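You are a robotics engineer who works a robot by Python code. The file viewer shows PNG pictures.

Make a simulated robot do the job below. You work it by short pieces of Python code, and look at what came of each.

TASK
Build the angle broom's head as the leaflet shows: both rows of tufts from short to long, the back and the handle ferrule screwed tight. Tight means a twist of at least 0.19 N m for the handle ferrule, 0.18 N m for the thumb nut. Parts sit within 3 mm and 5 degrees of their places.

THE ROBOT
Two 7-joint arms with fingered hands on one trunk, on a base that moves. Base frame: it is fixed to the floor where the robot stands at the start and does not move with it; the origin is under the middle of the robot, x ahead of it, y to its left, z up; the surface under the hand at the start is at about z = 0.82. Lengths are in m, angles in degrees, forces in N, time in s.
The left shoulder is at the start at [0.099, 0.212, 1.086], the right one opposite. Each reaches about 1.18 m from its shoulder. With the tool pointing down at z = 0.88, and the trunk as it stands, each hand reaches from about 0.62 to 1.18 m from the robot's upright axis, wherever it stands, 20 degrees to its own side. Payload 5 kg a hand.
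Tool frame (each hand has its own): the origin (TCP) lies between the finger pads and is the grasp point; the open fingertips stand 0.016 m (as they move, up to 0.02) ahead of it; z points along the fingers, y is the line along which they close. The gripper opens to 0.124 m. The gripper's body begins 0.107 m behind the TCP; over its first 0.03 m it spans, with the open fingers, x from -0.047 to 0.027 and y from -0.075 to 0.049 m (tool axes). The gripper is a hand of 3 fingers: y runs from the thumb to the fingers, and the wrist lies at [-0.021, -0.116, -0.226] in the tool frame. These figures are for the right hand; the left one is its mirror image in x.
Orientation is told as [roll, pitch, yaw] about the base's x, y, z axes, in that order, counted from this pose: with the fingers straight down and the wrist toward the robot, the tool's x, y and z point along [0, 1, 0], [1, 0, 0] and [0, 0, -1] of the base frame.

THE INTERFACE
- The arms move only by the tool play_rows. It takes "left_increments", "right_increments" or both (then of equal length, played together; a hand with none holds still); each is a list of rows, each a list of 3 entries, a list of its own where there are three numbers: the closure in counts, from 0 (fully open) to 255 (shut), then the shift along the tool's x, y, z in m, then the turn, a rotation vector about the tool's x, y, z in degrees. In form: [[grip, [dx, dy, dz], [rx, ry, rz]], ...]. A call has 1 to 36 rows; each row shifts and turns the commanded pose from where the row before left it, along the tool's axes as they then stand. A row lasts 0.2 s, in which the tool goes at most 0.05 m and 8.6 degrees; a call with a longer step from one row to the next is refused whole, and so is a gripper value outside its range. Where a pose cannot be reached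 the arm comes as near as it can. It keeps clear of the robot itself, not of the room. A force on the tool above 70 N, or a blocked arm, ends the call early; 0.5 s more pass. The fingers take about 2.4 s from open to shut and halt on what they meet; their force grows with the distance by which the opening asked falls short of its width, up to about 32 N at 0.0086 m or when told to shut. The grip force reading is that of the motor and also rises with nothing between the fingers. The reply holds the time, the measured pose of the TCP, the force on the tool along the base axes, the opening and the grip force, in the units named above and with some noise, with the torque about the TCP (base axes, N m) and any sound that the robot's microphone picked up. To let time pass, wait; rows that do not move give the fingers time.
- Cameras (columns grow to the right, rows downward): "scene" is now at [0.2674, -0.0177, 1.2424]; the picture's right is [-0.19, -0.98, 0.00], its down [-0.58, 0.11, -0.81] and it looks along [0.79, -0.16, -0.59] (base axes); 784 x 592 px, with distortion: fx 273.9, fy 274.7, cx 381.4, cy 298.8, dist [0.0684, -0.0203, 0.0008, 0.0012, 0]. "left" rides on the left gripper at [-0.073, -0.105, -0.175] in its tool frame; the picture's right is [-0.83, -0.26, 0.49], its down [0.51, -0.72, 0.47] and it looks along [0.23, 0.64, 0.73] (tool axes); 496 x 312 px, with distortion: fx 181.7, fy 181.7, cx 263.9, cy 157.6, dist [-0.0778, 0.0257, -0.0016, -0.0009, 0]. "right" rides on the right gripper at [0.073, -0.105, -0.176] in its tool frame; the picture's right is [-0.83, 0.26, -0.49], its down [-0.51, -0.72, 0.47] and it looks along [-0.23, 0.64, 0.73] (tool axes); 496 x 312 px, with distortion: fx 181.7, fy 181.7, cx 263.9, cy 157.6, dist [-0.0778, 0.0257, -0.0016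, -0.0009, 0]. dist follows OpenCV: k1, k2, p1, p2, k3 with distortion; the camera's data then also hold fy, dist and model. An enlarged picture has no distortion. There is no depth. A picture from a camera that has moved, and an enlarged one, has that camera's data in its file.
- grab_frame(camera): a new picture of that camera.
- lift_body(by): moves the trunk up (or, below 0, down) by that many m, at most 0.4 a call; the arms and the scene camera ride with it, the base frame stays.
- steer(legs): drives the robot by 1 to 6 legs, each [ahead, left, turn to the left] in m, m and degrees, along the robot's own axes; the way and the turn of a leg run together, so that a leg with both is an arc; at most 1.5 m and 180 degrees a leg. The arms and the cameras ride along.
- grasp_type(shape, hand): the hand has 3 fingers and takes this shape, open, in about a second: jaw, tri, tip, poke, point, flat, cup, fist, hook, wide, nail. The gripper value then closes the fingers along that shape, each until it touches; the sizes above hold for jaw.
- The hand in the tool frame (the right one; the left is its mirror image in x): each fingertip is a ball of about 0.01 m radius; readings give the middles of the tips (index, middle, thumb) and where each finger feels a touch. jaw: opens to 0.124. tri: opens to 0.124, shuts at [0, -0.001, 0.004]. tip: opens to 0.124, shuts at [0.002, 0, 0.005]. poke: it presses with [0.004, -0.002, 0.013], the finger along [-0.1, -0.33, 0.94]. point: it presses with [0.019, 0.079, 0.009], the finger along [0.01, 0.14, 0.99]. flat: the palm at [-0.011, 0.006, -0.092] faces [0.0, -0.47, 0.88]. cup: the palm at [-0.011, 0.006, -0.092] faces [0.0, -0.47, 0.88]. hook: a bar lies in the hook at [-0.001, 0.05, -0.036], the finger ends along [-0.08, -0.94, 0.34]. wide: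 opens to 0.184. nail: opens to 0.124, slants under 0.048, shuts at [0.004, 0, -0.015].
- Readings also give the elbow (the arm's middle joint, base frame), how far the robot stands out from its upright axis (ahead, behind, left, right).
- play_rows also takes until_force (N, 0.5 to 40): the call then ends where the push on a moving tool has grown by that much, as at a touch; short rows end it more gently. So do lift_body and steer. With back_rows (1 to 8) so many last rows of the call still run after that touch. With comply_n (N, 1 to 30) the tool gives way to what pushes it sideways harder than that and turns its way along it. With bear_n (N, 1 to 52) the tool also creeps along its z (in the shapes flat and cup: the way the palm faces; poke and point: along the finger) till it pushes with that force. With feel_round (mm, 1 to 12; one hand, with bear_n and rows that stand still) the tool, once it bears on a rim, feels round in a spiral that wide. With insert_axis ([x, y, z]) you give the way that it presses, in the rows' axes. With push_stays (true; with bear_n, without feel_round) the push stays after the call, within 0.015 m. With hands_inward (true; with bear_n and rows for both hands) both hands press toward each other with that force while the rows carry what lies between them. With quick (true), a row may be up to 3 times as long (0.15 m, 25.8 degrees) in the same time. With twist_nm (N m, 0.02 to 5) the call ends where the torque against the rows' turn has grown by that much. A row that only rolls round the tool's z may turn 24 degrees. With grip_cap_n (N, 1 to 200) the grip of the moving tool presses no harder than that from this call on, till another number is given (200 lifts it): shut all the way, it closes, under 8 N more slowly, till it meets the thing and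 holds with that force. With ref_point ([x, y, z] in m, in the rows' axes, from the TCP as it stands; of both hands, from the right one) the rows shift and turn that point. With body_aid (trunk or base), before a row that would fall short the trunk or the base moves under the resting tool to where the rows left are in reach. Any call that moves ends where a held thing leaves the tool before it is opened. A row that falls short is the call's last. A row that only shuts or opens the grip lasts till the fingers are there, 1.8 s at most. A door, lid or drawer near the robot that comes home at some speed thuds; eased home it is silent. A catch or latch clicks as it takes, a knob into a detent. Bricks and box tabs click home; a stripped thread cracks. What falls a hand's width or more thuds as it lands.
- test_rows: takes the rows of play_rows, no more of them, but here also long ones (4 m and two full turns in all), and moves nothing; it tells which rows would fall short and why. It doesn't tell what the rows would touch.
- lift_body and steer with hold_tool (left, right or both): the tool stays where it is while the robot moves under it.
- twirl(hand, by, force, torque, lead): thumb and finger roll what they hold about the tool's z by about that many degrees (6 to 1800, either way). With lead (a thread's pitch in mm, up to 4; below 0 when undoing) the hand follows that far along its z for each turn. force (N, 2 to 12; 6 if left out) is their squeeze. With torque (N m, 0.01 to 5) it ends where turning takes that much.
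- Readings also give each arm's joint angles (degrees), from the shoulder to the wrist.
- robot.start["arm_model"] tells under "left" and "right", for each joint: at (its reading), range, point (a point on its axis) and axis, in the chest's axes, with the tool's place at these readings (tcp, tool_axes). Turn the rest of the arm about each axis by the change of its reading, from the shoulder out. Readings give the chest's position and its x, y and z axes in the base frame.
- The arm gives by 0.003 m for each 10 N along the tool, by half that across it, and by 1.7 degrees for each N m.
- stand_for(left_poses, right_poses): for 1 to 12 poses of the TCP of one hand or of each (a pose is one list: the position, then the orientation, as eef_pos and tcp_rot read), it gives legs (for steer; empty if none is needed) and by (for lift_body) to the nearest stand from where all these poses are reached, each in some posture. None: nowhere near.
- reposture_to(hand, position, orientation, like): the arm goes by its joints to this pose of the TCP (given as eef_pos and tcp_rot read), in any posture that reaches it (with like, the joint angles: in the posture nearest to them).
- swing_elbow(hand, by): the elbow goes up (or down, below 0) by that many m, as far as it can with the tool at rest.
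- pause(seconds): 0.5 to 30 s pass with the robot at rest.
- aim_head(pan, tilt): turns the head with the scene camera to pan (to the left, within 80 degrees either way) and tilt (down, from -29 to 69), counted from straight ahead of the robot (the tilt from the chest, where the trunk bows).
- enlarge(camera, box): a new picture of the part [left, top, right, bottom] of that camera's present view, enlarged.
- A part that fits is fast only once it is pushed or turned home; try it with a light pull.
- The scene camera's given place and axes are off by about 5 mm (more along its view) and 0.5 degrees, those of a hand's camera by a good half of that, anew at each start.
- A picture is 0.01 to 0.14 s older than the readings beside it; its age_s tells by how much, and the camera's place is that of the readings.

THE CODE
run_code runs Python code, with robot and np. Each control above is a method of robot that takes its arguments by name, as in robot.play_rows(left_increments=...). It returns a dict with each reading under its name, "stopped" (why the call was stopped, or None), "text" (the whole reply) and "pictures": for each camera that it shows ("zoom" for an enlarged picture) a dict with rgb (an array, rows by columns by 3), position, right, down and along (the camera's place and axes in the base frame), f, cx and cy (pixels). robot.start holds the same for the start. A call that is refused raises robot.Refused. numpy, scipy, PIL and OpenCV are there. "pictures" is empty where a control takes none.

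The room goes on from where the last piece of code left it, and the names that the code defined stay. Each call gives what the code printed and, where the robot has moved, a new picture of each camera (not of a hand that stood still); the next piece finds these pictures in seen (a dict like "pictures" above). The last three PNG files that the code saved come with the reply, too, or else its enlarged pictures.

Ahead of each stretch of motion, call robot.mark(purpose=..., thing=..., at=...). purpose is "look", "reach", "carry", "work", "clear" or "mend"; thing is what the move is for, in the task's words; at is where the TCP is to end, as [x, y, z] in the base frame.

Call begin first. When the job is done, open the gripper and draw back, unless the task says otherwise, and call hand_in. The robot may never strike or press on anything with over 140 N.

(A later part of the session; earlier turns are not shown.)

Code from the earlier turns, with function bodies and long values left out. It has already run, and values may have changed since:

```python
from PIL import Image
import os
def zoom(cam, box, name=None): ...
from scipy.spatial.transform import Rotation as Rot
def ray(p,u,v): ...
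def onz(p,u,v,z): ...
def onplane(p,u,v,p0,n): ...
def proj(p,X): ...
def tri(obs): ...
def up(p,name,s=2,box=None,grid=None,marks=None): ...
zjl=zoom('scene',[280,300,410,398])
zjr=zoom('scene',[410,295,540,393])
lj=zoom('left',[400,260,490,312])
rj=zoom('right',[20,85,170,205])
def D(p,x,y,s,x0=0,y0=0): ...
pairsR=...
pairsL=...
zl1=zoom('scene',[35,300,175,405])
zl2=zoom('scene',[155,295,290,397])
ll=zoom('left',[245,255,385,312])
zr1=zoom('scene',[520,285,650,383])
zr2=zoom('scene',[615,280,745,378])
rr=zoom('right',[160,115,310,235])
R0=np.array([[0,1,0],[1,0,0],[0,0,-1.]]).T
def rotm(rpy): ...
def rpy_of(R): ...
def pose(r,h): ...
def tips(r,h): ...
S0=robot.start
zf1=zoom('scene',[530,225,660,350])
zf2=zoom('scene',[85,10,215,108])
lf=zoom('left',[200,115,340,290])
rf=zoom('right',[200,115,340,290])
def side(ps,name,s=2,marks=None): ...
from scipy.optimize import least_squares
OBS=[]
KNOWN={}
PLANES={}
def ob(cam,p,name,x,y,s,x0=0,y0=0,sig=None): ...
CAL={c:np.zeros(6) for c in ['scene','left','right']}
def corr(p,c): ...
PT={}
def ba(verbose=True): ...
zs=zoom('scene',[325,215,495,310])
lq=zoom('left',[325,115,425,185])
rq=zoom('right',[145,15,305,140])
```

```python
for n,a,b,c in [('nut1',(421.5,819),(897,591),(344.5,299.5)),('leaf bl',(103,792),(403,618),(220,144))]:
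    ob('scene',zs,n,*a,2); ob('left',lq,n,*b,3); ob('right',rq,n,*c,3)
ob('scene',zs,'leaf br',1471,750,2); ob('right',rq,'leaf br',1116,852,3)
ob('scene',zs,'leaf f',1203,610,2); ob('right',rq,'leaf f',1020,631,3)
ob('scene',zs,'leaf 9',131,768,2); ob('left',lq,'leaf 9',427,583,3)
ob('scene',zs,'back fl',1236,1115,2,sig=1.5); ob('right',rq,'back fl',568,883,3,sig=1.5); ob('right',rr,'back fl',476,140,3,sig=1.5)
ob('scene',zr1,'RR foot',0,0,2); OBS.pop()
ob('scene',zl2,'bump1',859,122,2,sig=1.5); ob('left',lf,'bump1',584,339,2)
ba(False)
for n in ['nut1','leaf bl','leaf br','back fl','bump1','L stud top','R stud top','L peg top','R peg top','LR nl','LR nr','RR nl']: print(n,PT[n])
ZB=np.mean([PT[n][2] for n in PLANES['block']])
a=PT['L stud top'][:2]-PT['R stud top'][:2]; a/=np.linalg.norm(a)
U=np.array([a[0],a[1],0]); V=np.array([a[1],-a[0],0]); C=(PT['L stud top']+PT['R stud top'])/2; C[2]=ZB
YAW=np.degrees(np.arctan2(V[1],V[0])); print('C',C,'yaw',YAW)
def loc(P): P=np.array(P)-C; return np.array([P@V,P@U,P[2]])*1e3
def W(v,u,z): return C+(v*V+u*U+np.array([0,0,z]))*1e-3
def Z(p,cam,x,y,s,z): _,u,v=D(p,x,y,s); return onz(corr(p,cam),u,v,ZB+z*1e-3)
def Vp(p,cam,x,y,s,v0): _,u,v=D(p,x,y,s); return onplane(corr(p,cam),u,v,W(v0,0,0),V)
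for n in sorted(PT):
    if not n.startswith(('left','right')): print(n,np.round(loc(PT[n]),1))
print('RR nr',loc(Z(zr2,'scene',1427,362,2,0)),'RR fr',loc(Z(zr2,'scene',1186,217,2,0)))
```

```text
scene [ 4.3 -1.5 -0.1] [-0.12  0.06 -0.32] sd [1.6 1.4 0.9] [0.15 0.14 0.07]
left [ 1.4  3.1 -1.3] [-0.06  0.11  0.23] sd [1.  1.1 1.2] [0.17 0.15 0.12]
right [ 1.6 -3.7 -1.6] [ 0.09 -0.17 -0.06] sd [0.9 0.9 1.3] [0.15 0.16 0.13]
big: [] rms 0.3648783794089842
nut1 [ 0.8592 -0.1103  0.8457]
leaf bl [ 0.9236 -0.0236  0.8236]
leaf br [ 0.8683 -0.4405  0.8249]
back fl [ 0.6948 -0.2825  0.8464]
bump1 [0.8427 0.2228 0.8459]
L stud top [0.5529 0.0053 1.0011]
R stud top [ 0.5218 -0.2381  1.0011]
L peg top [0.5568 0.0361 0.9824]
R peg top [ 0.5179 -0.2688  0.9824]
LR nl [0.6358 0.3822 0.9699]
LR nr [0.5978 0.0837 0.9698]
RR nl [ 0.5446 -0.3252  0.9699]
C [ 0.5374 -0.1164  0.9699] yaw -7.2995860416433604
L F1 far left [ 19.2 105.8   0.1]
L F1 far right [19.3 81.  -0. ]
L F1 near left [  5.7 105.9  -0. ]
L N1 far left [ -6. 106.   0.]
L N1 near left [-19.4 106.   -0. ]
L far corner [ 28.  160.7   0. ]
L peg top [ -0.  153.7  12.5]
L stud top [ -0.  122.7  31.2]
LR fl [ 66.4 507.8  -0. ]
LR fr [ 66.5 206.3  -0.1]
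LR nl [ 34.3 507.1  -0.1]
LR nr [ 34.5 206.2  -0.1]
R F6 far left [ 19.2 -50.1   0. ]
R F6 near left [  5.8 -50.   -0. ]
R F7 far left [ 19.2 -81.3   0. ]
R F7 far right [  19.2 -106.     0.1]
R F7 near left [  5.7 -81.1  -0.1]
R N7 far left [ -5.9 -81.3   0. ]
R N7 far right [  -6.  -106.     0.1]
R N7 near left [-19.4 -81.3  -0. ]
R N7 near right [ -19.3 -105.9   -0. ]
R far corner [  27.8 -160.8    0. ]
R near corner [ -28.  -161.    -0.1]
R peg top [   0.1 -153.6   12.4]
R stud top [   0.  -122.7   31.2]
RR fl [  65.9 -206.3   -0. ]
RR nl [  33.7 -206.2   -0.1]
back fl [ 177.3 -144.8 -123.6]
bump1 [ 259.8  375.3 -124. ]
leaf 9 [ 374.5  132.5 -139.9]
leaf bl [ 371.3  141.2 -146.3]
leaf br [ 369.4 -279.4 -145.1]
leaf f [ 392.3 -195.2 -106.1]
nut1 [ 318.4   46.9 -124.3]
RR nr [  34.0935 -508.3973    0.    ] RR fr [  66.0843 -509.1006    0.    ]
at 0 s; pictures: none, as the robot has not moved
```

```python
def pr(n,P): print(n,np.round(loc(P),1),np.round(P,4))
pr('LR right foot front-left',Vp(zl2,'scene',1371,1076,2,34.3)); pr('LR right foot front-right',Vp(zl2,'scene',1488,1070,2,34.3))
pr('LR left foot',Vp(zl1,'scene',691,1111,2,34.3)); pr('LR left foot',Vp(zl1,'scene',812,1105,2,34.3))
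pr('RR right foot',Vp(zr2,'scene',657,1085,2,34.));pr('RR right foot',Vp(zr2,'scene',762,1081,2,34.))
pr('rack plate underside',Vp(zl2,'scene',1288,447,2,34.3))
# head bottom corners on the rack top
pr('D7 bottom nl',Z(zl2,'scene',832,350,2,0)); pr('D7 bottom nr',Z(zl2,'scene',1057,341,2,0)); pr('D7 bottom fr',Z(zl2,'scene',1094,262,2,0))
pr('Y1 bottom nl',Z(zr1,'scene',462,336,2,0)); pr('Y1 bottom nr',Z(zr1,'scene',666,328,2,0)); pr('Y1 bottom fl',Z(zr1,'scene',394,262,2,0))
pr('D7 top nl',Vp(zl2,'scene',809,295,2,41)); pr('Y1 top nr',Vp(zr1,'scene',694,271,2,41))
# bristle bottoms, front face
for n,p,a,b in [('D1',zl1,(842,898),(975,893)),('D2',zl1,(1037,808),(1195,800)),('D3',zl2,(137,1021),(281,1014)),('D4',zl2,(226,757),(383,748)),('D5',zl2,(573,871),(714,864)),('D6',zl2,(866,940),(1008,935)),('D7',zl2,(1050,765),(1190,762)),
   ('Y1',zr1,(240,846),(361,839)),('Y2',zr1,(408,916),(548,912)),('Y3',zr1,(745,738),(890,731)),('Y4',zr1,(903,857),(1035,851)),('Y5',zr1,(1075,923),(1205,919)),('Y6',zr2,(412,731),(545,726)),('Y7',zr2,(565,811),(690,806))]:
    print(n,np.round(loc(Vp(p,'scene',*a,2,44.5)),1),np.round(loc(Vp(p,'scene',*b,2,44.5)),1))
for n,xy in [('ferrule top',(510,396)),('nut2',(316,474))]:
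    for z in ([-139+50,-139+45] if n[0]=='f' else [-124.3]): pr(n,Z(ll,'left',*xy,3,z))
pr('bump2',Z(rr,'right',291,573,3,-124))
for n,xy in [('back nl',(313,250)),('back hole',(432,221)),('back far edge',(955,570)),('back near edge',(478,405))]: pr(n,Z(rr,'right',*xy,3,-123.6))
```

```text
LR right foot front-left [  34.3  223.6 -140. ] [0.5998 0.101  0.8299]
LR right foot front-right [  34.3  206.3 -140. ] [0.5976 0.0838 0.8299]
LR left foot [  34.3  506.3 -139.7] [0.6357 0.3814 0.8302]
LR left foot [  34.3  489.3 -139.8] [0.6335 0.3646 0.8302]
RR right foot [  34.  -490.4 -139.5] [ 0.5088 -0.6071  0.8305]
RR right foot [  34.  -507.6 -139.8] [ 0.5066 -0.6242  0.8301]
rack plate underside [ 34.3 206.3 -11.8] [0.5976 0.0839 0.9581]
D7 bottom nl [ 43.  262.5   0. ] [0.6133 0.1385 0.9699]
D7 bottom nr [ 43.  234.7   0. ] [0.6098 0.1109 0.9699]
D7 bottom fr [ 58.7 234.9   0. ] [0.6254 0.1091 0.9699]
Y1 bottom nl [  42.5 -235.4    0. ] [ 0.5496 -0.3553  0.9699]
Y1 bottom nr [  42.5 -262.9    0. ] [ 0.5461 -0.3826  0.9699]
Y1 bottom fl [  58.2 -235.3    0. ] [ 0.5652 -0.3571  0.9699]
D7 top nl [ 41.  261.3  10.8] [0.6112 0.1375 0.9807]
Y1 top nr [  41.  -261.2   10.6] [ 0.5448 -0.3807  0.9806]
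D1 [  44.5  474.3 -106.3] [  44.5  456.1 -106.6]
D2 [ 44.5 438.9 -89.1] [ 44.5 417.4 -89. ]
D3 [  44.5  401.9 -125.7] [  44.5  381.4 -125.7]
D4 [ 44.5 366.5 -70.6] [ 44.5 345.4 -70.3]
D5 [ 44.5 329.5 -97.4] [ 44.5 309.8 -97.3]
D6 [  44.5  294.  -115.5] [  44.5  273.7 -116. ]
D7 [ 44.5 257.7 -79.9] [ 44.5 238.5 -80.6]
Y1 [  44.5 -240.4  -97.9] [  44.5 -258.7  -97.7]
Y2 [  44.5 -272.5 -115.3] [  44.5 -294.6 -116. ]
Y3 [  44.5 -309.9  -79.9] [  44.5 -331.8  -79.8]
Y4 [  44.5 -346.7 -107.4] [  44.5 -367.5 -107.5]
Y5 [  44.5 -382.4 -124.5] [  44.5 -403.7 -125.1]
Y6 [  44.5 -419.9  -70.8] [  44.5 -440.1  -71. ]
Y7 [  44.5 -454.1  -89. ] [  44.5 -473.6  -89.2]
ferrule top [ 90.1 413.7 -89. ] [0.6793 0.2825 0.8809]
ferrule top [ 90.4 415.6 -94. ] [0.6799 0.2843 0.8759]
nut2 [  84.3  492.7 -124.3] [0.6836 0.3616 0.8456]
bump2 [  56.6 -185.3 -124. ] [ 0.5699 -0.3074  0.8459]
back nl [ 122.4 -138.1 -123.6] [ 0.6412 -0.269   0.8463]
back hole [ 148.6 -152.4 -123.6] [ 0.6653 -0.2864  0.8463]
back far edge [ 155.3 -317.2 -123.6] [ 0.6511 -0.4508  0.8463]
back near edge [ 113.7 -191.4 -123.6] [ 0.6258 -0.3207  0.8463]
at 0 s; pictures: none, as the robot has not moved
```

```python
DU={i:356.9+(4-i)*36.08 for i in range(1,8)}; YU={i:-357.3-(i-4)*36.08 for i in range(1,8)}
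DORD=[4,7,2,5,1,6,3]; YORD=[6,3,7,1,4,2,5]
LEN=[70.8,80,89,97.8,106.8,115.8,125]
HU=[93.6-31.2*k for k in range(7)]
def P6(P,yaw=YAW,roll=0,pitch=0): return [float(x) for x in P]+[roll,pitch,float(yaw)]
LP=[P6(W(50,465,14)),P6(W(50,465,150)),P6(W(50,249,14)),P6(W(50,249,150)),P6(W(12.6,93.6,14)),P6(W(12.6,93.6,100)),P6(W(12.6,-93.6,14)),P6(W(12.6,-93.6,150)),P6(W(260,375,-128)),P6(W(318,47,-128))]
RP=[P6(W(50,-465,14)),P6(W(50,-465,150)),P6(W(50,-249,14)),P6(W(50,-249,150)),P6(W(-12.6,93.6,14)),P6(W(-12.6,93.6,100)),P6(W(-12.6,-93.6,14)),P6(W(-12.6,-93.6,150)),P6(W(130,-275,-125)),P6(W(57,-185,-128))]
r=robot.stand_for(left_poses=LP,right_poses=RP); print(r)
r=robot.stand_for(left_poses=LP[:8]); print(r['text'])
r=robot.stand_for(right_poses=RP[:8]); print(r['text'])
AM=robot.start['arm_model']
def fk(h,q,chest=None,full=False):
    m=AM[h]; cp,cR=chest
    Rr=np.eye(3); t=np.zeros(3); pts=[]; axs=[]
    for i in range(7):
        p=np.array(m['point'][i]); a=np.array(m['axis'][i]); a=a/np.linalg.norm(a)
        pts.append(cp+cR@(Rr@p+t)); axs.append(cR@Rr@a)
        Ri=Rot.from_rotvec(a*np.radians(q[i]-m['at'][i])).as_matrix()
        t=t+Rr@(p-Ri@p); Rr=Rr@Ri
    P=cp+cR@(Rr@np.array(m['tcp'])+t); R=cR@Rr@np.array(m['tool_axes']).T
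    return (P,R,pts,axs) if full else (P,R)
def chest_of(r): return np.array(r['chest position']),np.array(r['chest axes']).T
for h in ['left','right']:
    P,R,pts,axs=fk(h,S0[h+'_joint angles'],chest_of(S0),True); print(P,rpy_of(R),pts)
```

```text
{'stopped': None, 'text': 'legs: [[0.0, 0.0, -15.0]]\nby: 0.0', 'legs': [[0.0, 0.0, -15.0]], 'by': 0.0, 'pictures': {}}
legs: []
by: 0.0
legs: []
by: -0.2
[0.7258 0.1526 1.2549] [-0.0403  0.0588  0.0051] [array([0.0987, 0.1295, 1.0853]), array([0.0987, 0.2132, 1.0853]), array([0.2138, 0.297 , 1.1037]), array([0.4944, 0.4703, 1.172 ]), array([0.5521, 0.387 , 1.2767]), array([0.6102, 0.1742, 1.4804]), array([0.6433, 0.1741, 1.4365])]
[ 0.5608 -0.4076  0.9767] [-0.0467 -0.0385 -0.0885] [array([ 0.0987, -0.1264,  1.0853]), array([ 0.0988, -0.2102,  1.0854]), array([ 0.0786, -0.3385,  1.1466]), array([ 0.0671, -0.6417,  1.2927]), array([ 0.2024, -0.5911,  1.2727]), array([ 0.4448, -0.4285,  1.2021]), array([ 0.4779, -0.4286,  1.1582])]
at 0 s; pictures: scene
```

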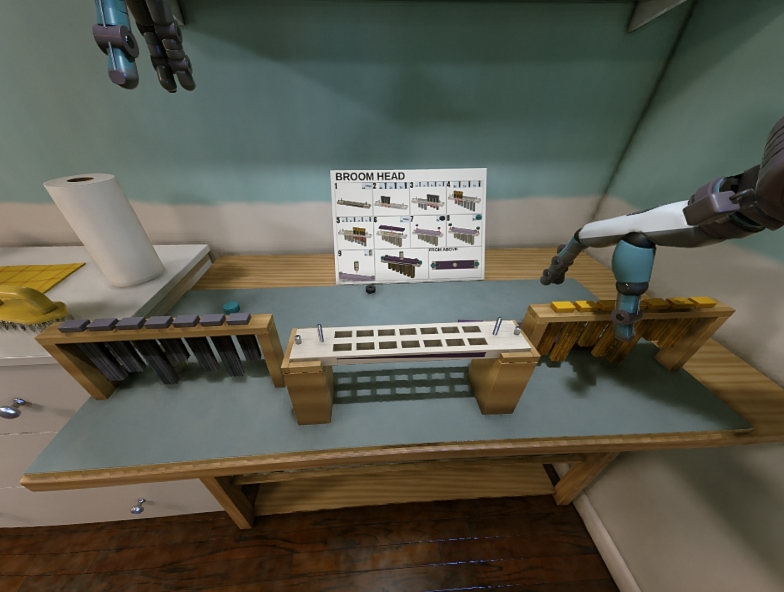

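```python
def ik_best(h,P,R,chest,seeds=None,q0=None):
    rg=np.array(AM[h]['range']); mid=rg.mean(1); half=(rg[:,1]-rg[:,0])/2
    best=None
    for s in (seeds or [S0['right_joint angles'],S0['left_joint angles'],[90,80,-20,115,80,-75,50]]):
        def f(q):
            p,r=fk(h,q,chest)
            return np.concatenate([(p-P)*1000,Rot.from_matrix(r@R.T).as_rotvec()*300,1.0*((q-mid)/half)**5])
        o=least_squares(f,np.clip(s,rg[:,0]+1,rg[:,1]-1),bounds=(rg[:,0],rg[:,1]),max_nfev=60)
        e=np.linalg.norm(o.fun[:6]); m=np.min(np.minimum(o.x-rg[:,0],rg[:,1]-o.x))
        sc=m if e<1 else -e
        if best is None or sc>best[0]: best=(sc,o.x)
    return best
def chest_at(x,y,yaw,dz=0):
    cp,cR=chest_of(S0); Rz=Rot.from_euler('z',yaw,degrees=True).as_matrix()
    return Rz@np.array([cp[0],0,cp[2]+dz])+np.array([x,y,0]),Rz@cR
import time
t=time.time()
for d in [0.55,0.65,0.72,0.8]:
    b=C-V*d
    ch=chest_at(b[0],b[1],YAW)
    print(d,np.round(b[:2],3),[int(ik_best('left',np.array(p[:3]),rotm(p[3:]),ch,seeds=[[90,80,-20,115,80,-75,50]])[0]) for p in LP],[int(ik_best('right',np.array(p[:3]),rotm(p[3:]),ch,seeds=[[90,80,-20,115,80,-75,50]])[0]) for p in RP])
print(time.time()-t)
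sc=corr(S0['pictures']['scene'],'scene')
for n,uv,z in [('table back right',(556,247),0.826),('table right',(784,385),0.826),('table front l',(22,482),0.826),('table front r',(784,428),0.826),('floor corner',(578,497),0.0),('floor',(640,590),0)]:
    pr(n,onz(sc,*uv,z))
pr('wall corner',onplane(sc,622,165,W(560,0,0),V)); pr('wall corner',onplane(sc,700,10,W(560,0,0),V))
```

```text
0.55 [-0.008 -0.047] [18, 24, 7, 15, 3, 8, 15, 15, 40, 32] [18, 24, 7, 15, 12, 17, 0, 9, 16, 5]
0.65 [-0.107 -0.034] [31, 26, 21, 22, 16, 21, 24, 19, 38, 34] [31, 26, 21, 22, 23, 20, 13, 18, 31, 19]
0.72 [-0.177 -0.025] [32, 27, 27, 23, 23, 21, 27, 21, 38, 35] [32, 27, 27, 24, 26, 22, 23, 21, 35, 30]
0.8 [-0.256 -0.015] [30, 23, 31, 27, 29, 25, 30, 24, 42, 21] [30, 27, 31, 28, 29, 25, 29, 22, 36, 32]
12.519289493560791
table back right [ 556.  -593.1 -143.9] [ 1.0135 -0.7754  0.826 ]
table right [  -3.7 -668.4 -143.9] [ 0.4488 -0.779   0.826 ]
table front l [ -84.1  516.4 -143.9] [0.5196 0.4065 0.826 ]
table front r [ -77.7 -574.1 -143.9] [ 0.3874 -0.676   0.826 ]
floor corner [ 110.3 -719.4 -969.9] [ 0.5554 -0.844   0.    ]
floor [-135.1 -752.3 -969.9] [ 0.3078 -0.8455  0.    ]
wall corner [ 560.  -685.2  103.6] [ 1.0058 -0.8672  1.0735]
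wall corner [ 560.  -697.5  417.1] [ 1.0042 -0.8794  1.387 ]
at 0 s; pictures: none, as the robot has not moved
```

```python
LAST=dict(S0); LOG=[]
def upd(r,show=None):
    global LAST
    LAST={**LAST,**r}; LOG.append({k:v for k,v in r.items() if k!='pictures'})
    if show:
        for h in show:
            p,R=pose(LAST,h)
            print(h,'loc',np.round(loc(p),1),'rpy',np.round(np.array(LAST[h+'_tcp_rot'])-[0,0,YAW],1),'F',LAST[h+'_wrist_force'],'M',LAST[h+'_moment'],'w',LAST[h+'_grip_width'],'gf',LAST[h+'_finger_force'],'t',LAST['t'])
    if r.get('stopped'): print('STOPPED:',r['stopped'])
    return r
robot.mark(purpose='reach',thing='tufts',at=[0.60,0.07,1.255])
r=upd(robot.steer(legs=[[-0.13,-0.02,-7.3]],hold_tool='right'))
print(r['text'])
```

```text
t: 3.5
left_eef_pos: [0.6105, 0.0429, 1.2561]
left_tcp_rot: [0.0, 0.2, -7.5]
left_wrist_force: [0.6, 0.1, -1.0]
left_moment: [-0.03, 0.03, 0.01]
left_grip_width: 0.1236
left_finger_force: 0.1
left_shape: jaw
left_fingertips: [[-0.0089, 0.0709, 0.004], [0.0162, 0.0714, 0.0053], [-0.0009, -0.073, 0.0021]]
left_joint angles: [135.2, 35.7, -49.6, 99.9, 69.9, -115.2, 51.6]
left_elbow: [0.4209, 0.3888, 1.1728]
right_eef_pos: [0.5597, -0.4115, 0.9783]
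right_tcp_rot: [-0.2, 0.2, -0.2]
right_wrist_force: [0.0, 0.8, 0.5]
right_moment: [0.02, 0.02, 0.0]
right_grip_width: 0.1235
right_finger_force: 0.1
right_shape: jaw
right_fingertips: [[0.0086, 0.0715, 0.0026], [-0.0157, 0.0716, 0.0049], [-0.0008, -0.0723, 0.002]]
right_joint angles: [9.1, 130.8, 22.9, 115.2, 90.9, -37.7, 48.1]
right_elbow: [0.0707, -0.6053, 1.3563]
trunk travel left (down, up): [-0.275, 0.289]
robot x, y, heading: [-0.1295, -0.0096, -7.8]
stands out: [0.835, 0.297, 0.565, 0.661]
chest position: [-0.0474, -0.0226, 1.099]
chest axes: [[0.8001, -0.1066, -0.5904], [0.1319, 0.9913, -0.0002], [0.5852, -0.0777, 0.8071]]
head pan, tilt: [-11.2, 35.9]
at 4 s; pictures: scene, left
```

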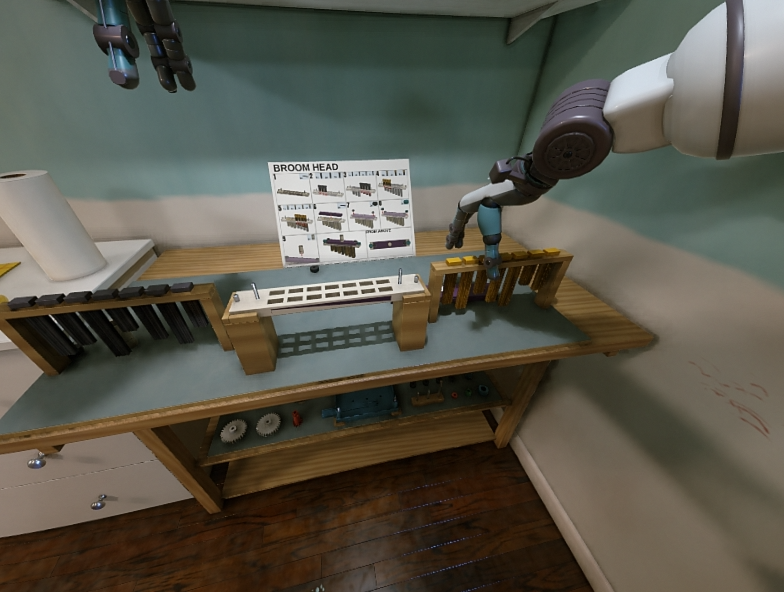

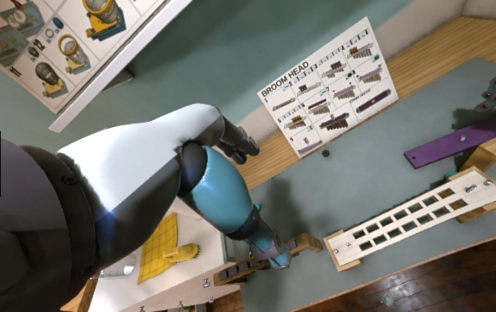

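```python
def holes():
    P=[]
    for v in (12.6,-12.6):
        for u in HU:
            for dv in (-6.7,6.7):
                for du in (-12.4,12.4): P.append(W(v+dv,u+du,0))
    return np.array(P)
def zoomat(cam,P,half,hy=None):
    g=robot.grab_frame(camera=cam)['pictures'][cam]
    u,v=proj(corr(g,cam),P)[0]; Hh,Ww=g['rgb'].shape[:2]
    hy=hy or half*Hh/Ww
    u=np.clip(u,half,Ww-half-1); v=np.clip(v,hy,Hh-hy-1)
    return zoom(cam,[int(u-half),int(v-hy),int(u+half),int(v+hy)])
s1=zoomat('scene',W(0,90,0),65); s2=zoomat('scene',W(0,-90,0),65); l2=zoomat('left',W(0,0,0),90)
M=np.vstack([holes(),[W(0,122.7,31.2),W(0,-122.7,31.2),W(0,153.7,12.5),W(0,-153.7,12.5),W(28,161,0),W(-28,161,0),W(28,-161,0),W(-28,-161,0)]])
up(s1,'a.png',2,grid=50,marks=proj(corr(s1,'scene'),M)); up(s2,'b.png',2,grid=50,marks=proj(corr(s2,'scene'),M)); up(l2,'c.png',3,grid=50,marks=proj(corr(l2,'left'),M))
print(s1['position'],s2['position'],l2['position'])
print(robot.grab_frame(camera='left').keys())
```

```text
[ 0.1321 -0.0638  1.2425] [ 0.1321 -0.0638  1.2425] [ 0.4958 -0.0165  1.4315]
dict_keys(['stopped', 'text', 'taken', 'pictures'])
at 4 s; pictures: a.png, b.png, c.png
```

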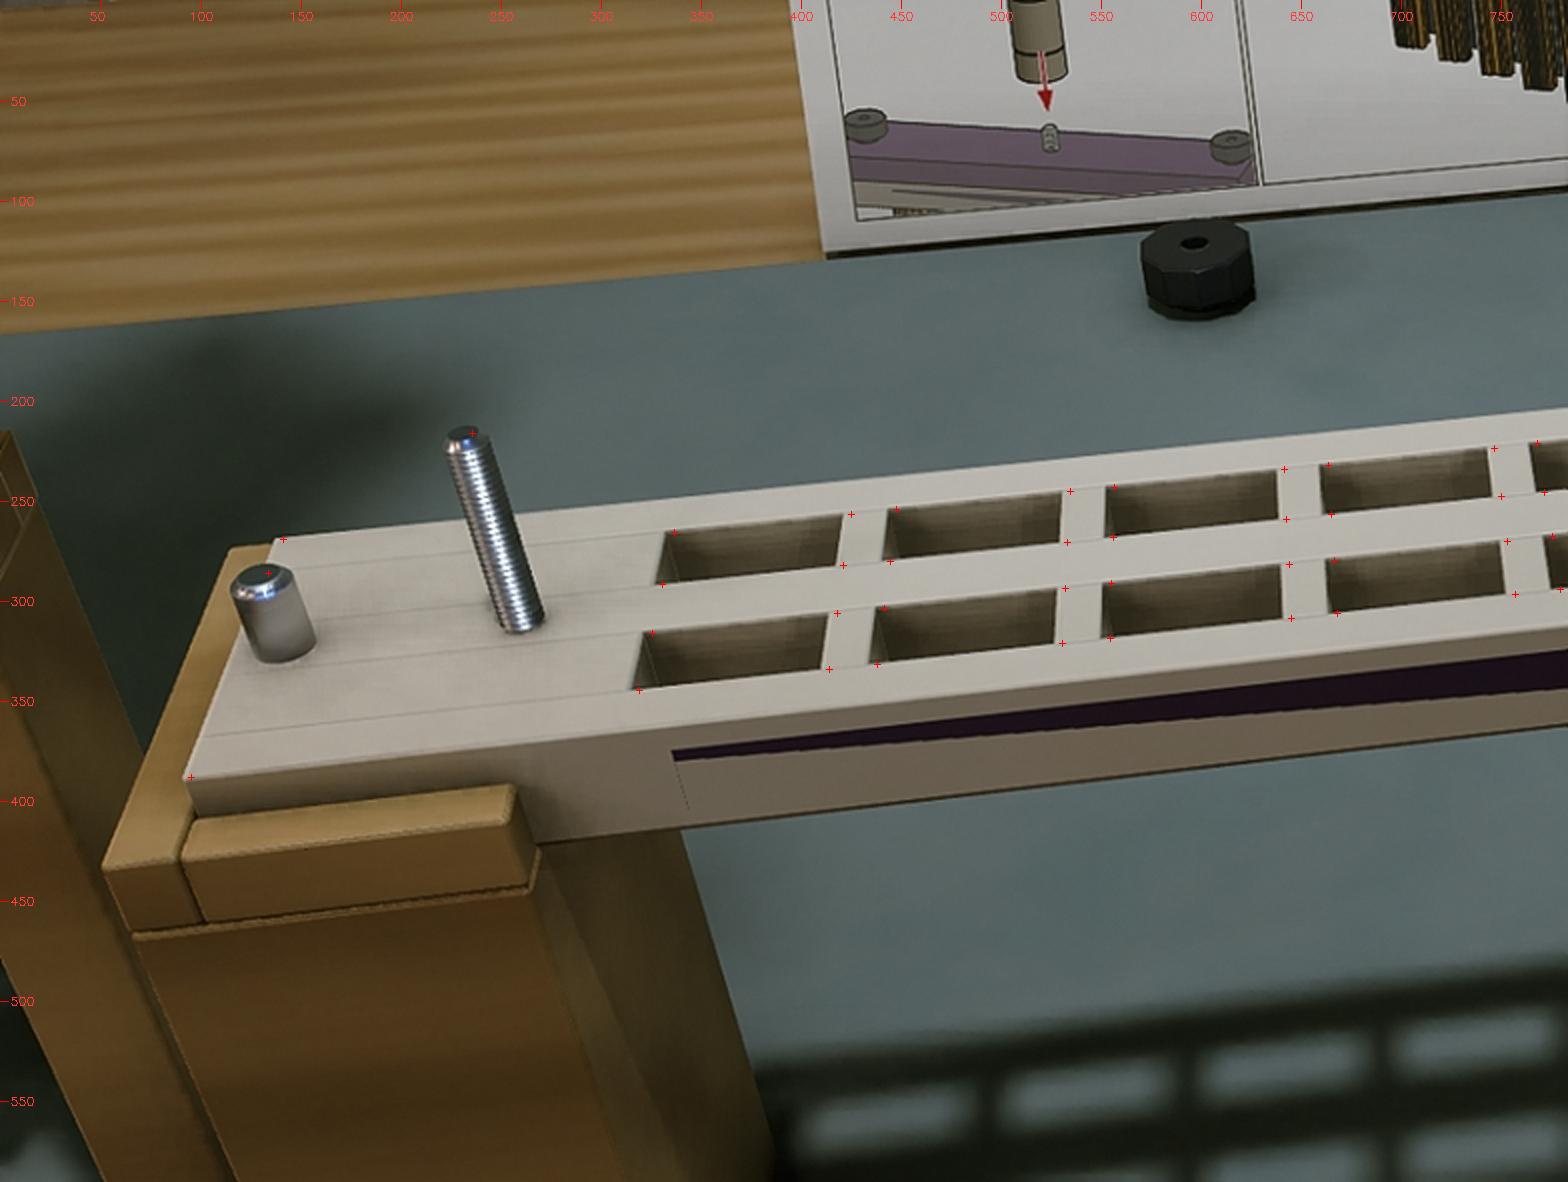

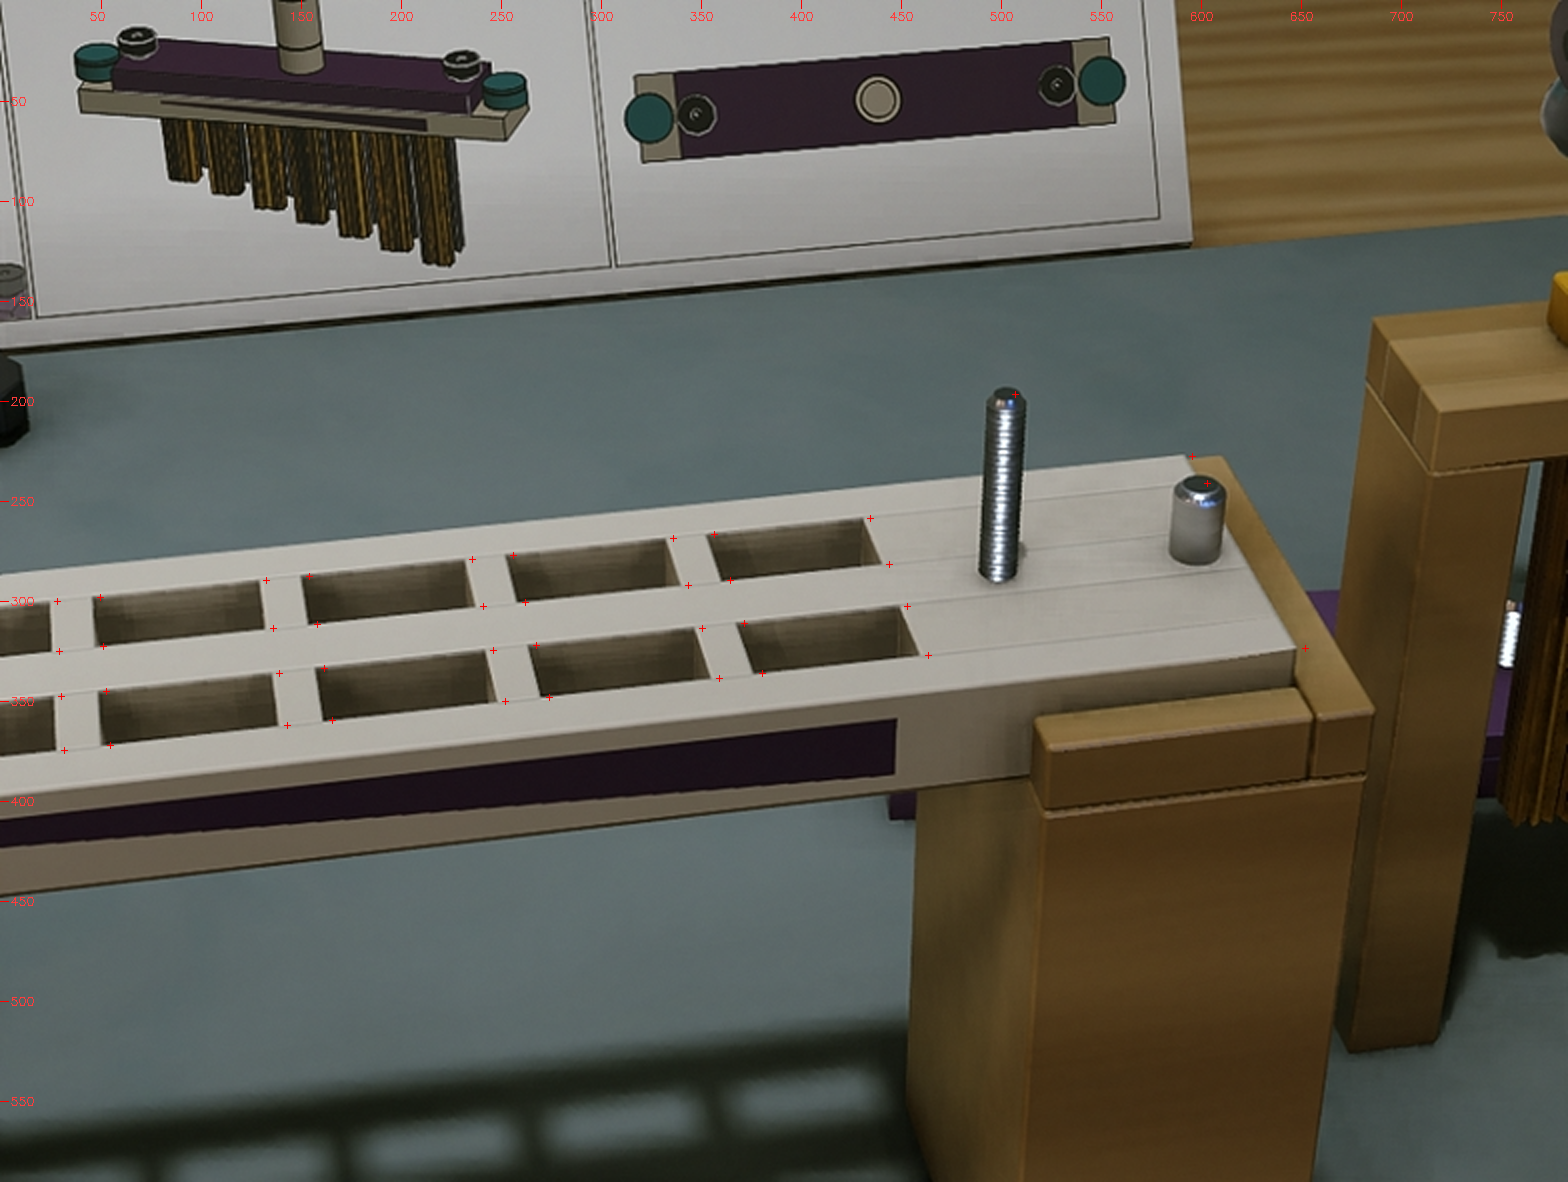

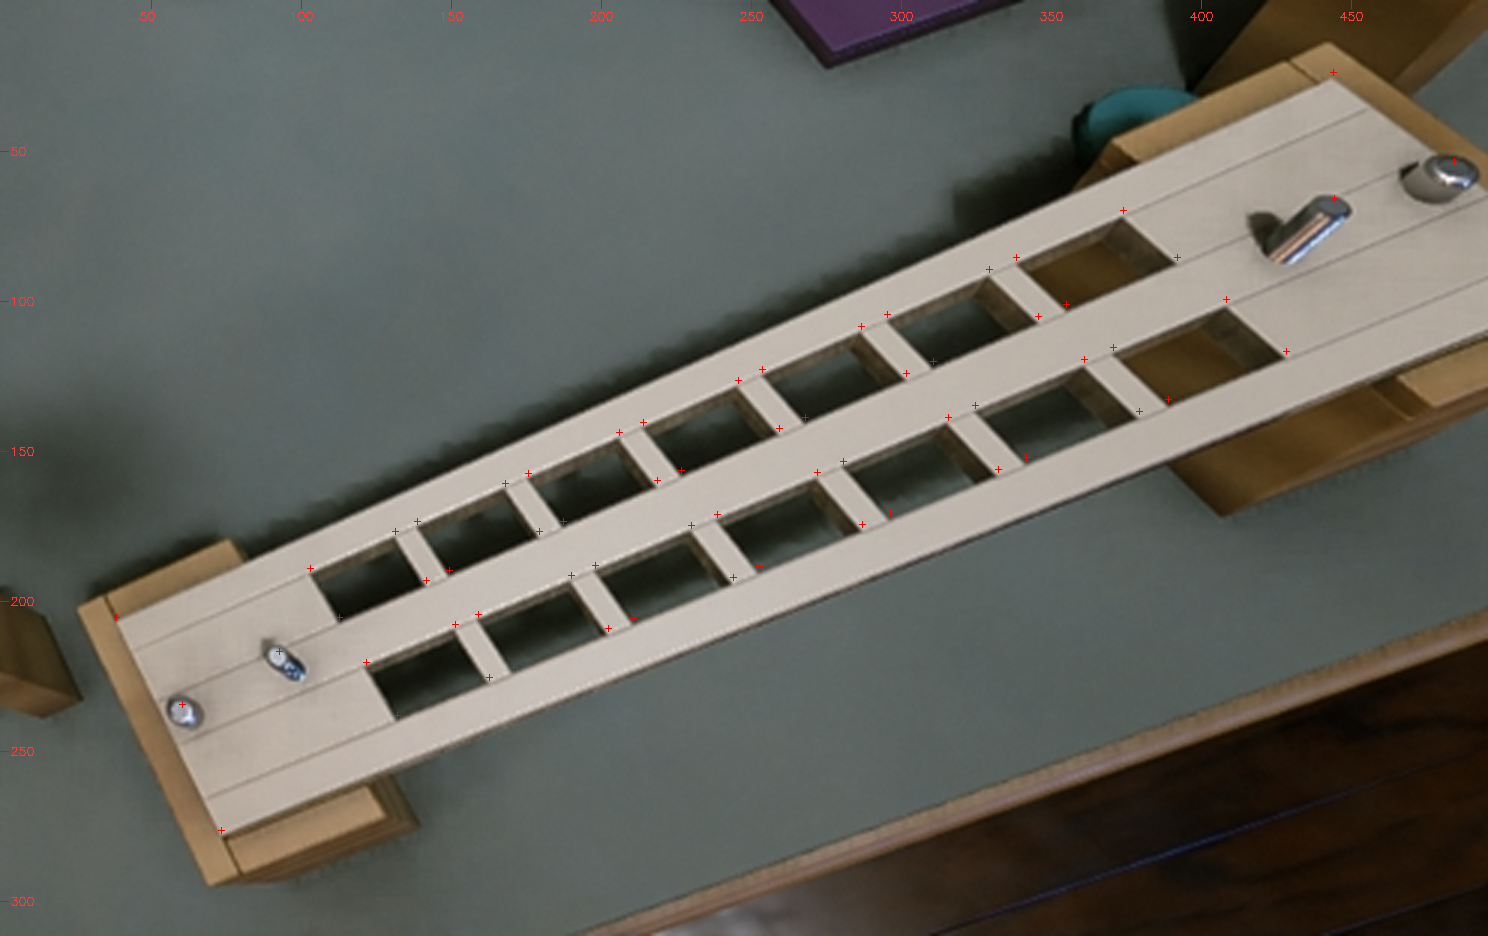

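```python
from scipy.spatial.transform import Slerp
GRIP={'left':0,'right':0}
def RW(yaw=0,pitch=0,roll=0):
    # orientation relative to the bench frame (roll about v, pitch about u, yaw about z)
    return Rot.from_euler('z',YAW,degrees=True).as_matrix()@Rot.from_euler('xyz',[roll,pitch,yaw],degrees=True).as_matrix()@R0
def plan(h,wps,step=0.04,ang=7.0,blend=0.025,start=None,nmin=2,ease=True):
    """wps: list of (P,R or None). returns poses along a rounded path"""
    P0,Rr=start or pose(LAST,h); Ps=[P0]; Rs=[Rr]
    for P,R in wps: Ps.append(np.array(P,float)); Rs.append(Rs[-1] if R is None else R)
    n=len(Ps)-1; sl=Slerp(np.arange(n+1),Rot.from_matrix(np.array(Rs)))
    ts=np.linspace(0,n,200*n+1); pts=np.stack([np.interp(ts,np.arange(n+1),[p[k] for p in Ps]) for k in range(3)],1)
    for i in range(1,n):
        bl=blend[i-1] if isinstance(blend,(list,tuple)) else blend
        l0=np.linalg.norm(Ps[i]-Ps[i-1]); l1=np.linalg.norm(Ps[i+1]-Ps[i])
        if min(l0,l1)<1e-6 or bl<=0: continue
        f0=min(bl/l0,.5); f1=min(bl/l1,.5); A=Ps[i]+(Ps[i-1]-Ps[i])*f0; B=Ps[i]+(Ps[i+1]-Ps[i])*f1
        m=(ts>=i-f0)&(ts<=i+f1); s=((ts[m]-(i-f0))/(f0+f1))[:,None]
        pts[m]=(1-s)**2*A+2*s*(1-s)*Ps[i]+s**2*B
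    rs=sl(ts); dl=np.linalg.norm(np.diff(pts,axis=0),axis=1)/step; da=np.degrees((rs[:-1].inv()*rs[1:]).magnitude())/ang
    cost=np.concatenate([[0],np.cumsum(np.maximum(dl,da)+1e-9)]); T=cost[-1]
    if ease and T>1.2:
        N=int(np.ceil(T+1.2)); w=np.ones(N); w[0]=w[-1]=.45
        if N>4: w[-1]=.3; w[-2]=.7; w[0]=.4
        while T/w.sum()>1.0: w=np.insert(w,len(w)//2,1)
    else: w=np.ones(max(nmin,int(np.ceil(T))))
    if len(w)<nmin: w=np.ones(nmin)
    tt=np.interp(np.cumsum(w)/w.sum()*T,cost,ts)
    return [(P0,Rr)]+[(np.array([np.interp(t,ts,pts[:,k]) for k in range(3)]),sl(min(t,n)).as_matrix()) for t in tt]
def rows_of(poses,grip):
    n=len(poses)-1; g=grip if isinstance(grip,(list,np.ndarray)) else [grip]*n
    return [[float(g[min(i,len(g)-1)]),[float(x) for x in poses[i][1].T@(poses[i+1][0]-poses[i][0])],[float(x) for x in np.degrees(Rot.from_matrix(poses[i][1].T@poses[i+1][1]).as_rotvec())]] for i in range(n)]
def mk(h,wps,grip=None,**k): return rows_of(plan(h,wps,**k),GRIP[h] if grip is None else grip)
def still(h,n,grip=None): return [[float(GRIP[h] if grip is None else grip),[0,0,0],[0,0,0]] for _ in range(n)]
def play(left=None,right=None,show=True,**k):
    n=max(len(left or []),len(right or [])); a={}
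    for h,rw in (('left',left),('right',right)):
        if rw:
            a[h+'_increments']=rw+[[rw[-1][0],[0,0,0],[0,0,0]]]*(n-len(rw))
    r=robot.play_rows(**a,**k)
    for h,rw in (('left',left),('right',right)):
        if rw: GRIP[h]=rw[-1][0]
    upd(r,[h for h,rw in (('left',left),('right',right)) if rw] if show else None)
    for line in r['text'].split('\n'):
        if not line.startswith(('t:','left_eef','right_eef','left_tcp','right_tcp','left_wrist','right_wrist','left_moment','right_moment','left_grip_w','right_grip_w','left_finger_force','right_finger_force','left_shape','right_shape','left_fingertips','right_fingertips','left_joint','right_joint','left_elbow','right_elbow','trunk travel','robot x','stands out','chest ','head pan')): print('  >',line)
    return r
def test(left=None,right=None):
    n=max(len(left or []),len(right or [])); a={}
    for h,rw in (('left',left),('right',right)):
        if rw: a[h+'_increments']=rw+[[rw[-1][0],[0,0,0],[0,0,0]]]*(n-len(rw))
    return robot.test_rows(**a)['text']
def L3(P): return [round(float(x),4) for x in P]
PL=W(50.3,DU[4],45)+np.array([0,0,0])-RW()@np.array([-0.004,0,0])
rl=mk('left',[(PL+[0,0,0.05],RW()),(PL,None)],grip=188)
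pr_,Rr_=pose(LAST,'right')
rr_=mk('right',[(pr_+[0,0,0.07],None),(W(50,YU[6],95),RW())])
print(len(rl),len(rr_),test(rl,rr_))
```

```text
10 7 every row is in reach
left fingertips at the last pose, as now bent (base frame): [[0.702, 0.217, 1.011], [0.705, 0.242, 1.01], [0.562, 0.244, 1.013]]
right fingertips at the last pose, as now bent (base frame): [[0.604, -0.549, 1.06], [0.6, -0.574, 1.059], [0.461, -0.54, 1.062]]
at 4 s; pictures: scene
```

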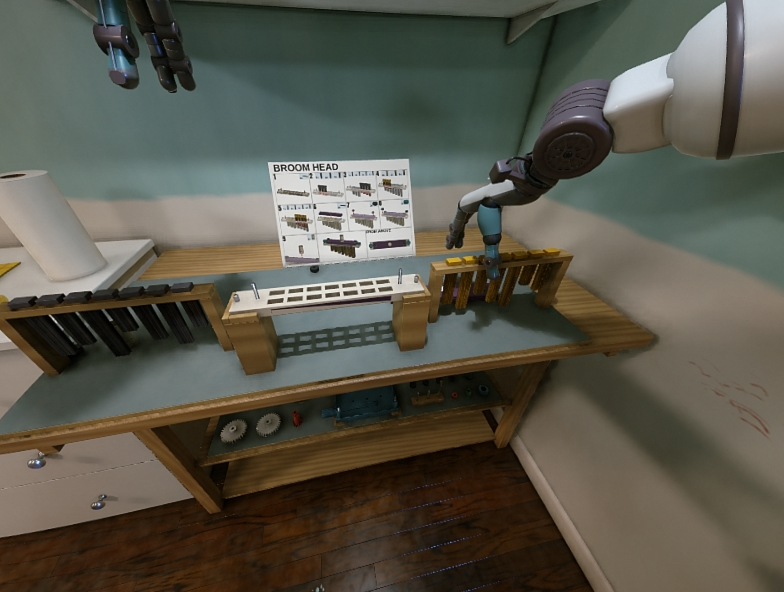

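```python
robot.mark(purpose='reach',thing='shortest dark tuft',at=L3(PL))
upd(robot.grasp_type(shape='nail',hand='left'))
r=play(rl,rr_)
print(LAST['left_fingertips'],LAST['left_joint angles'],LAST['right_joint angles'],LAST['right_elbow'],LAST['left_elbow'])
s3=zoomat('scene',W(50,357,35),65); l3=zoomat('left',W(50,357,20),60)
def heads(us,v=50.3,z=10.7): return np.array([W(v+dv,u+du,z) for u in us for dv in(-9,9) for du in (-14,14)])
M=np.vstack([heads(DU.values()),tips(LAST,'left')])
up(s3,'a.png',2,grid=50,marks=proj(corr(s3,'scene'),M)); up(l3,'b.png',3,grid=50,marks=proj(corr(l3,'left'),M))
S1=dict(LAST)
```

```text
left loc [ 50.1 361.3  46.7] rpy [ 0.   0.2 -0.2] F [0.1, 0.0, -0.1] M [0.0, -0.01, 0.03] w 0.0324 gf 0.1 t 7.3
right loc [  47.4 -430.2   95. ] rpy [0.1 0.2 0.3] F [0.4, -0.2, 0.1] M [-0.02, 0.02, 0.0] w 0.1235 gf 0.0 t 7.3
  > left joints allow a turn about the tool's z of: [200.0, -140.0]
  > right joints allow a turn about the tool's z of: [160.0, -180.0]
[[-0.0043, 0.0258, -0.0139], [0.0128, -0.0046, -0.0562], [-0.0031, -0.0274, -0.0158]] [121.0, 68.8, -64.1, 115.1, 71.3, -83.7, 44.0] [20.9, 119.8, 19.5, 106.7, 100.1, -51.0, 31.1] [-0.0168, -0.6529, 1.3199] [0.2533, 0.5908, 1.0874]
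at 7 s; pictures: scene, right, left, a.png, b.png
```

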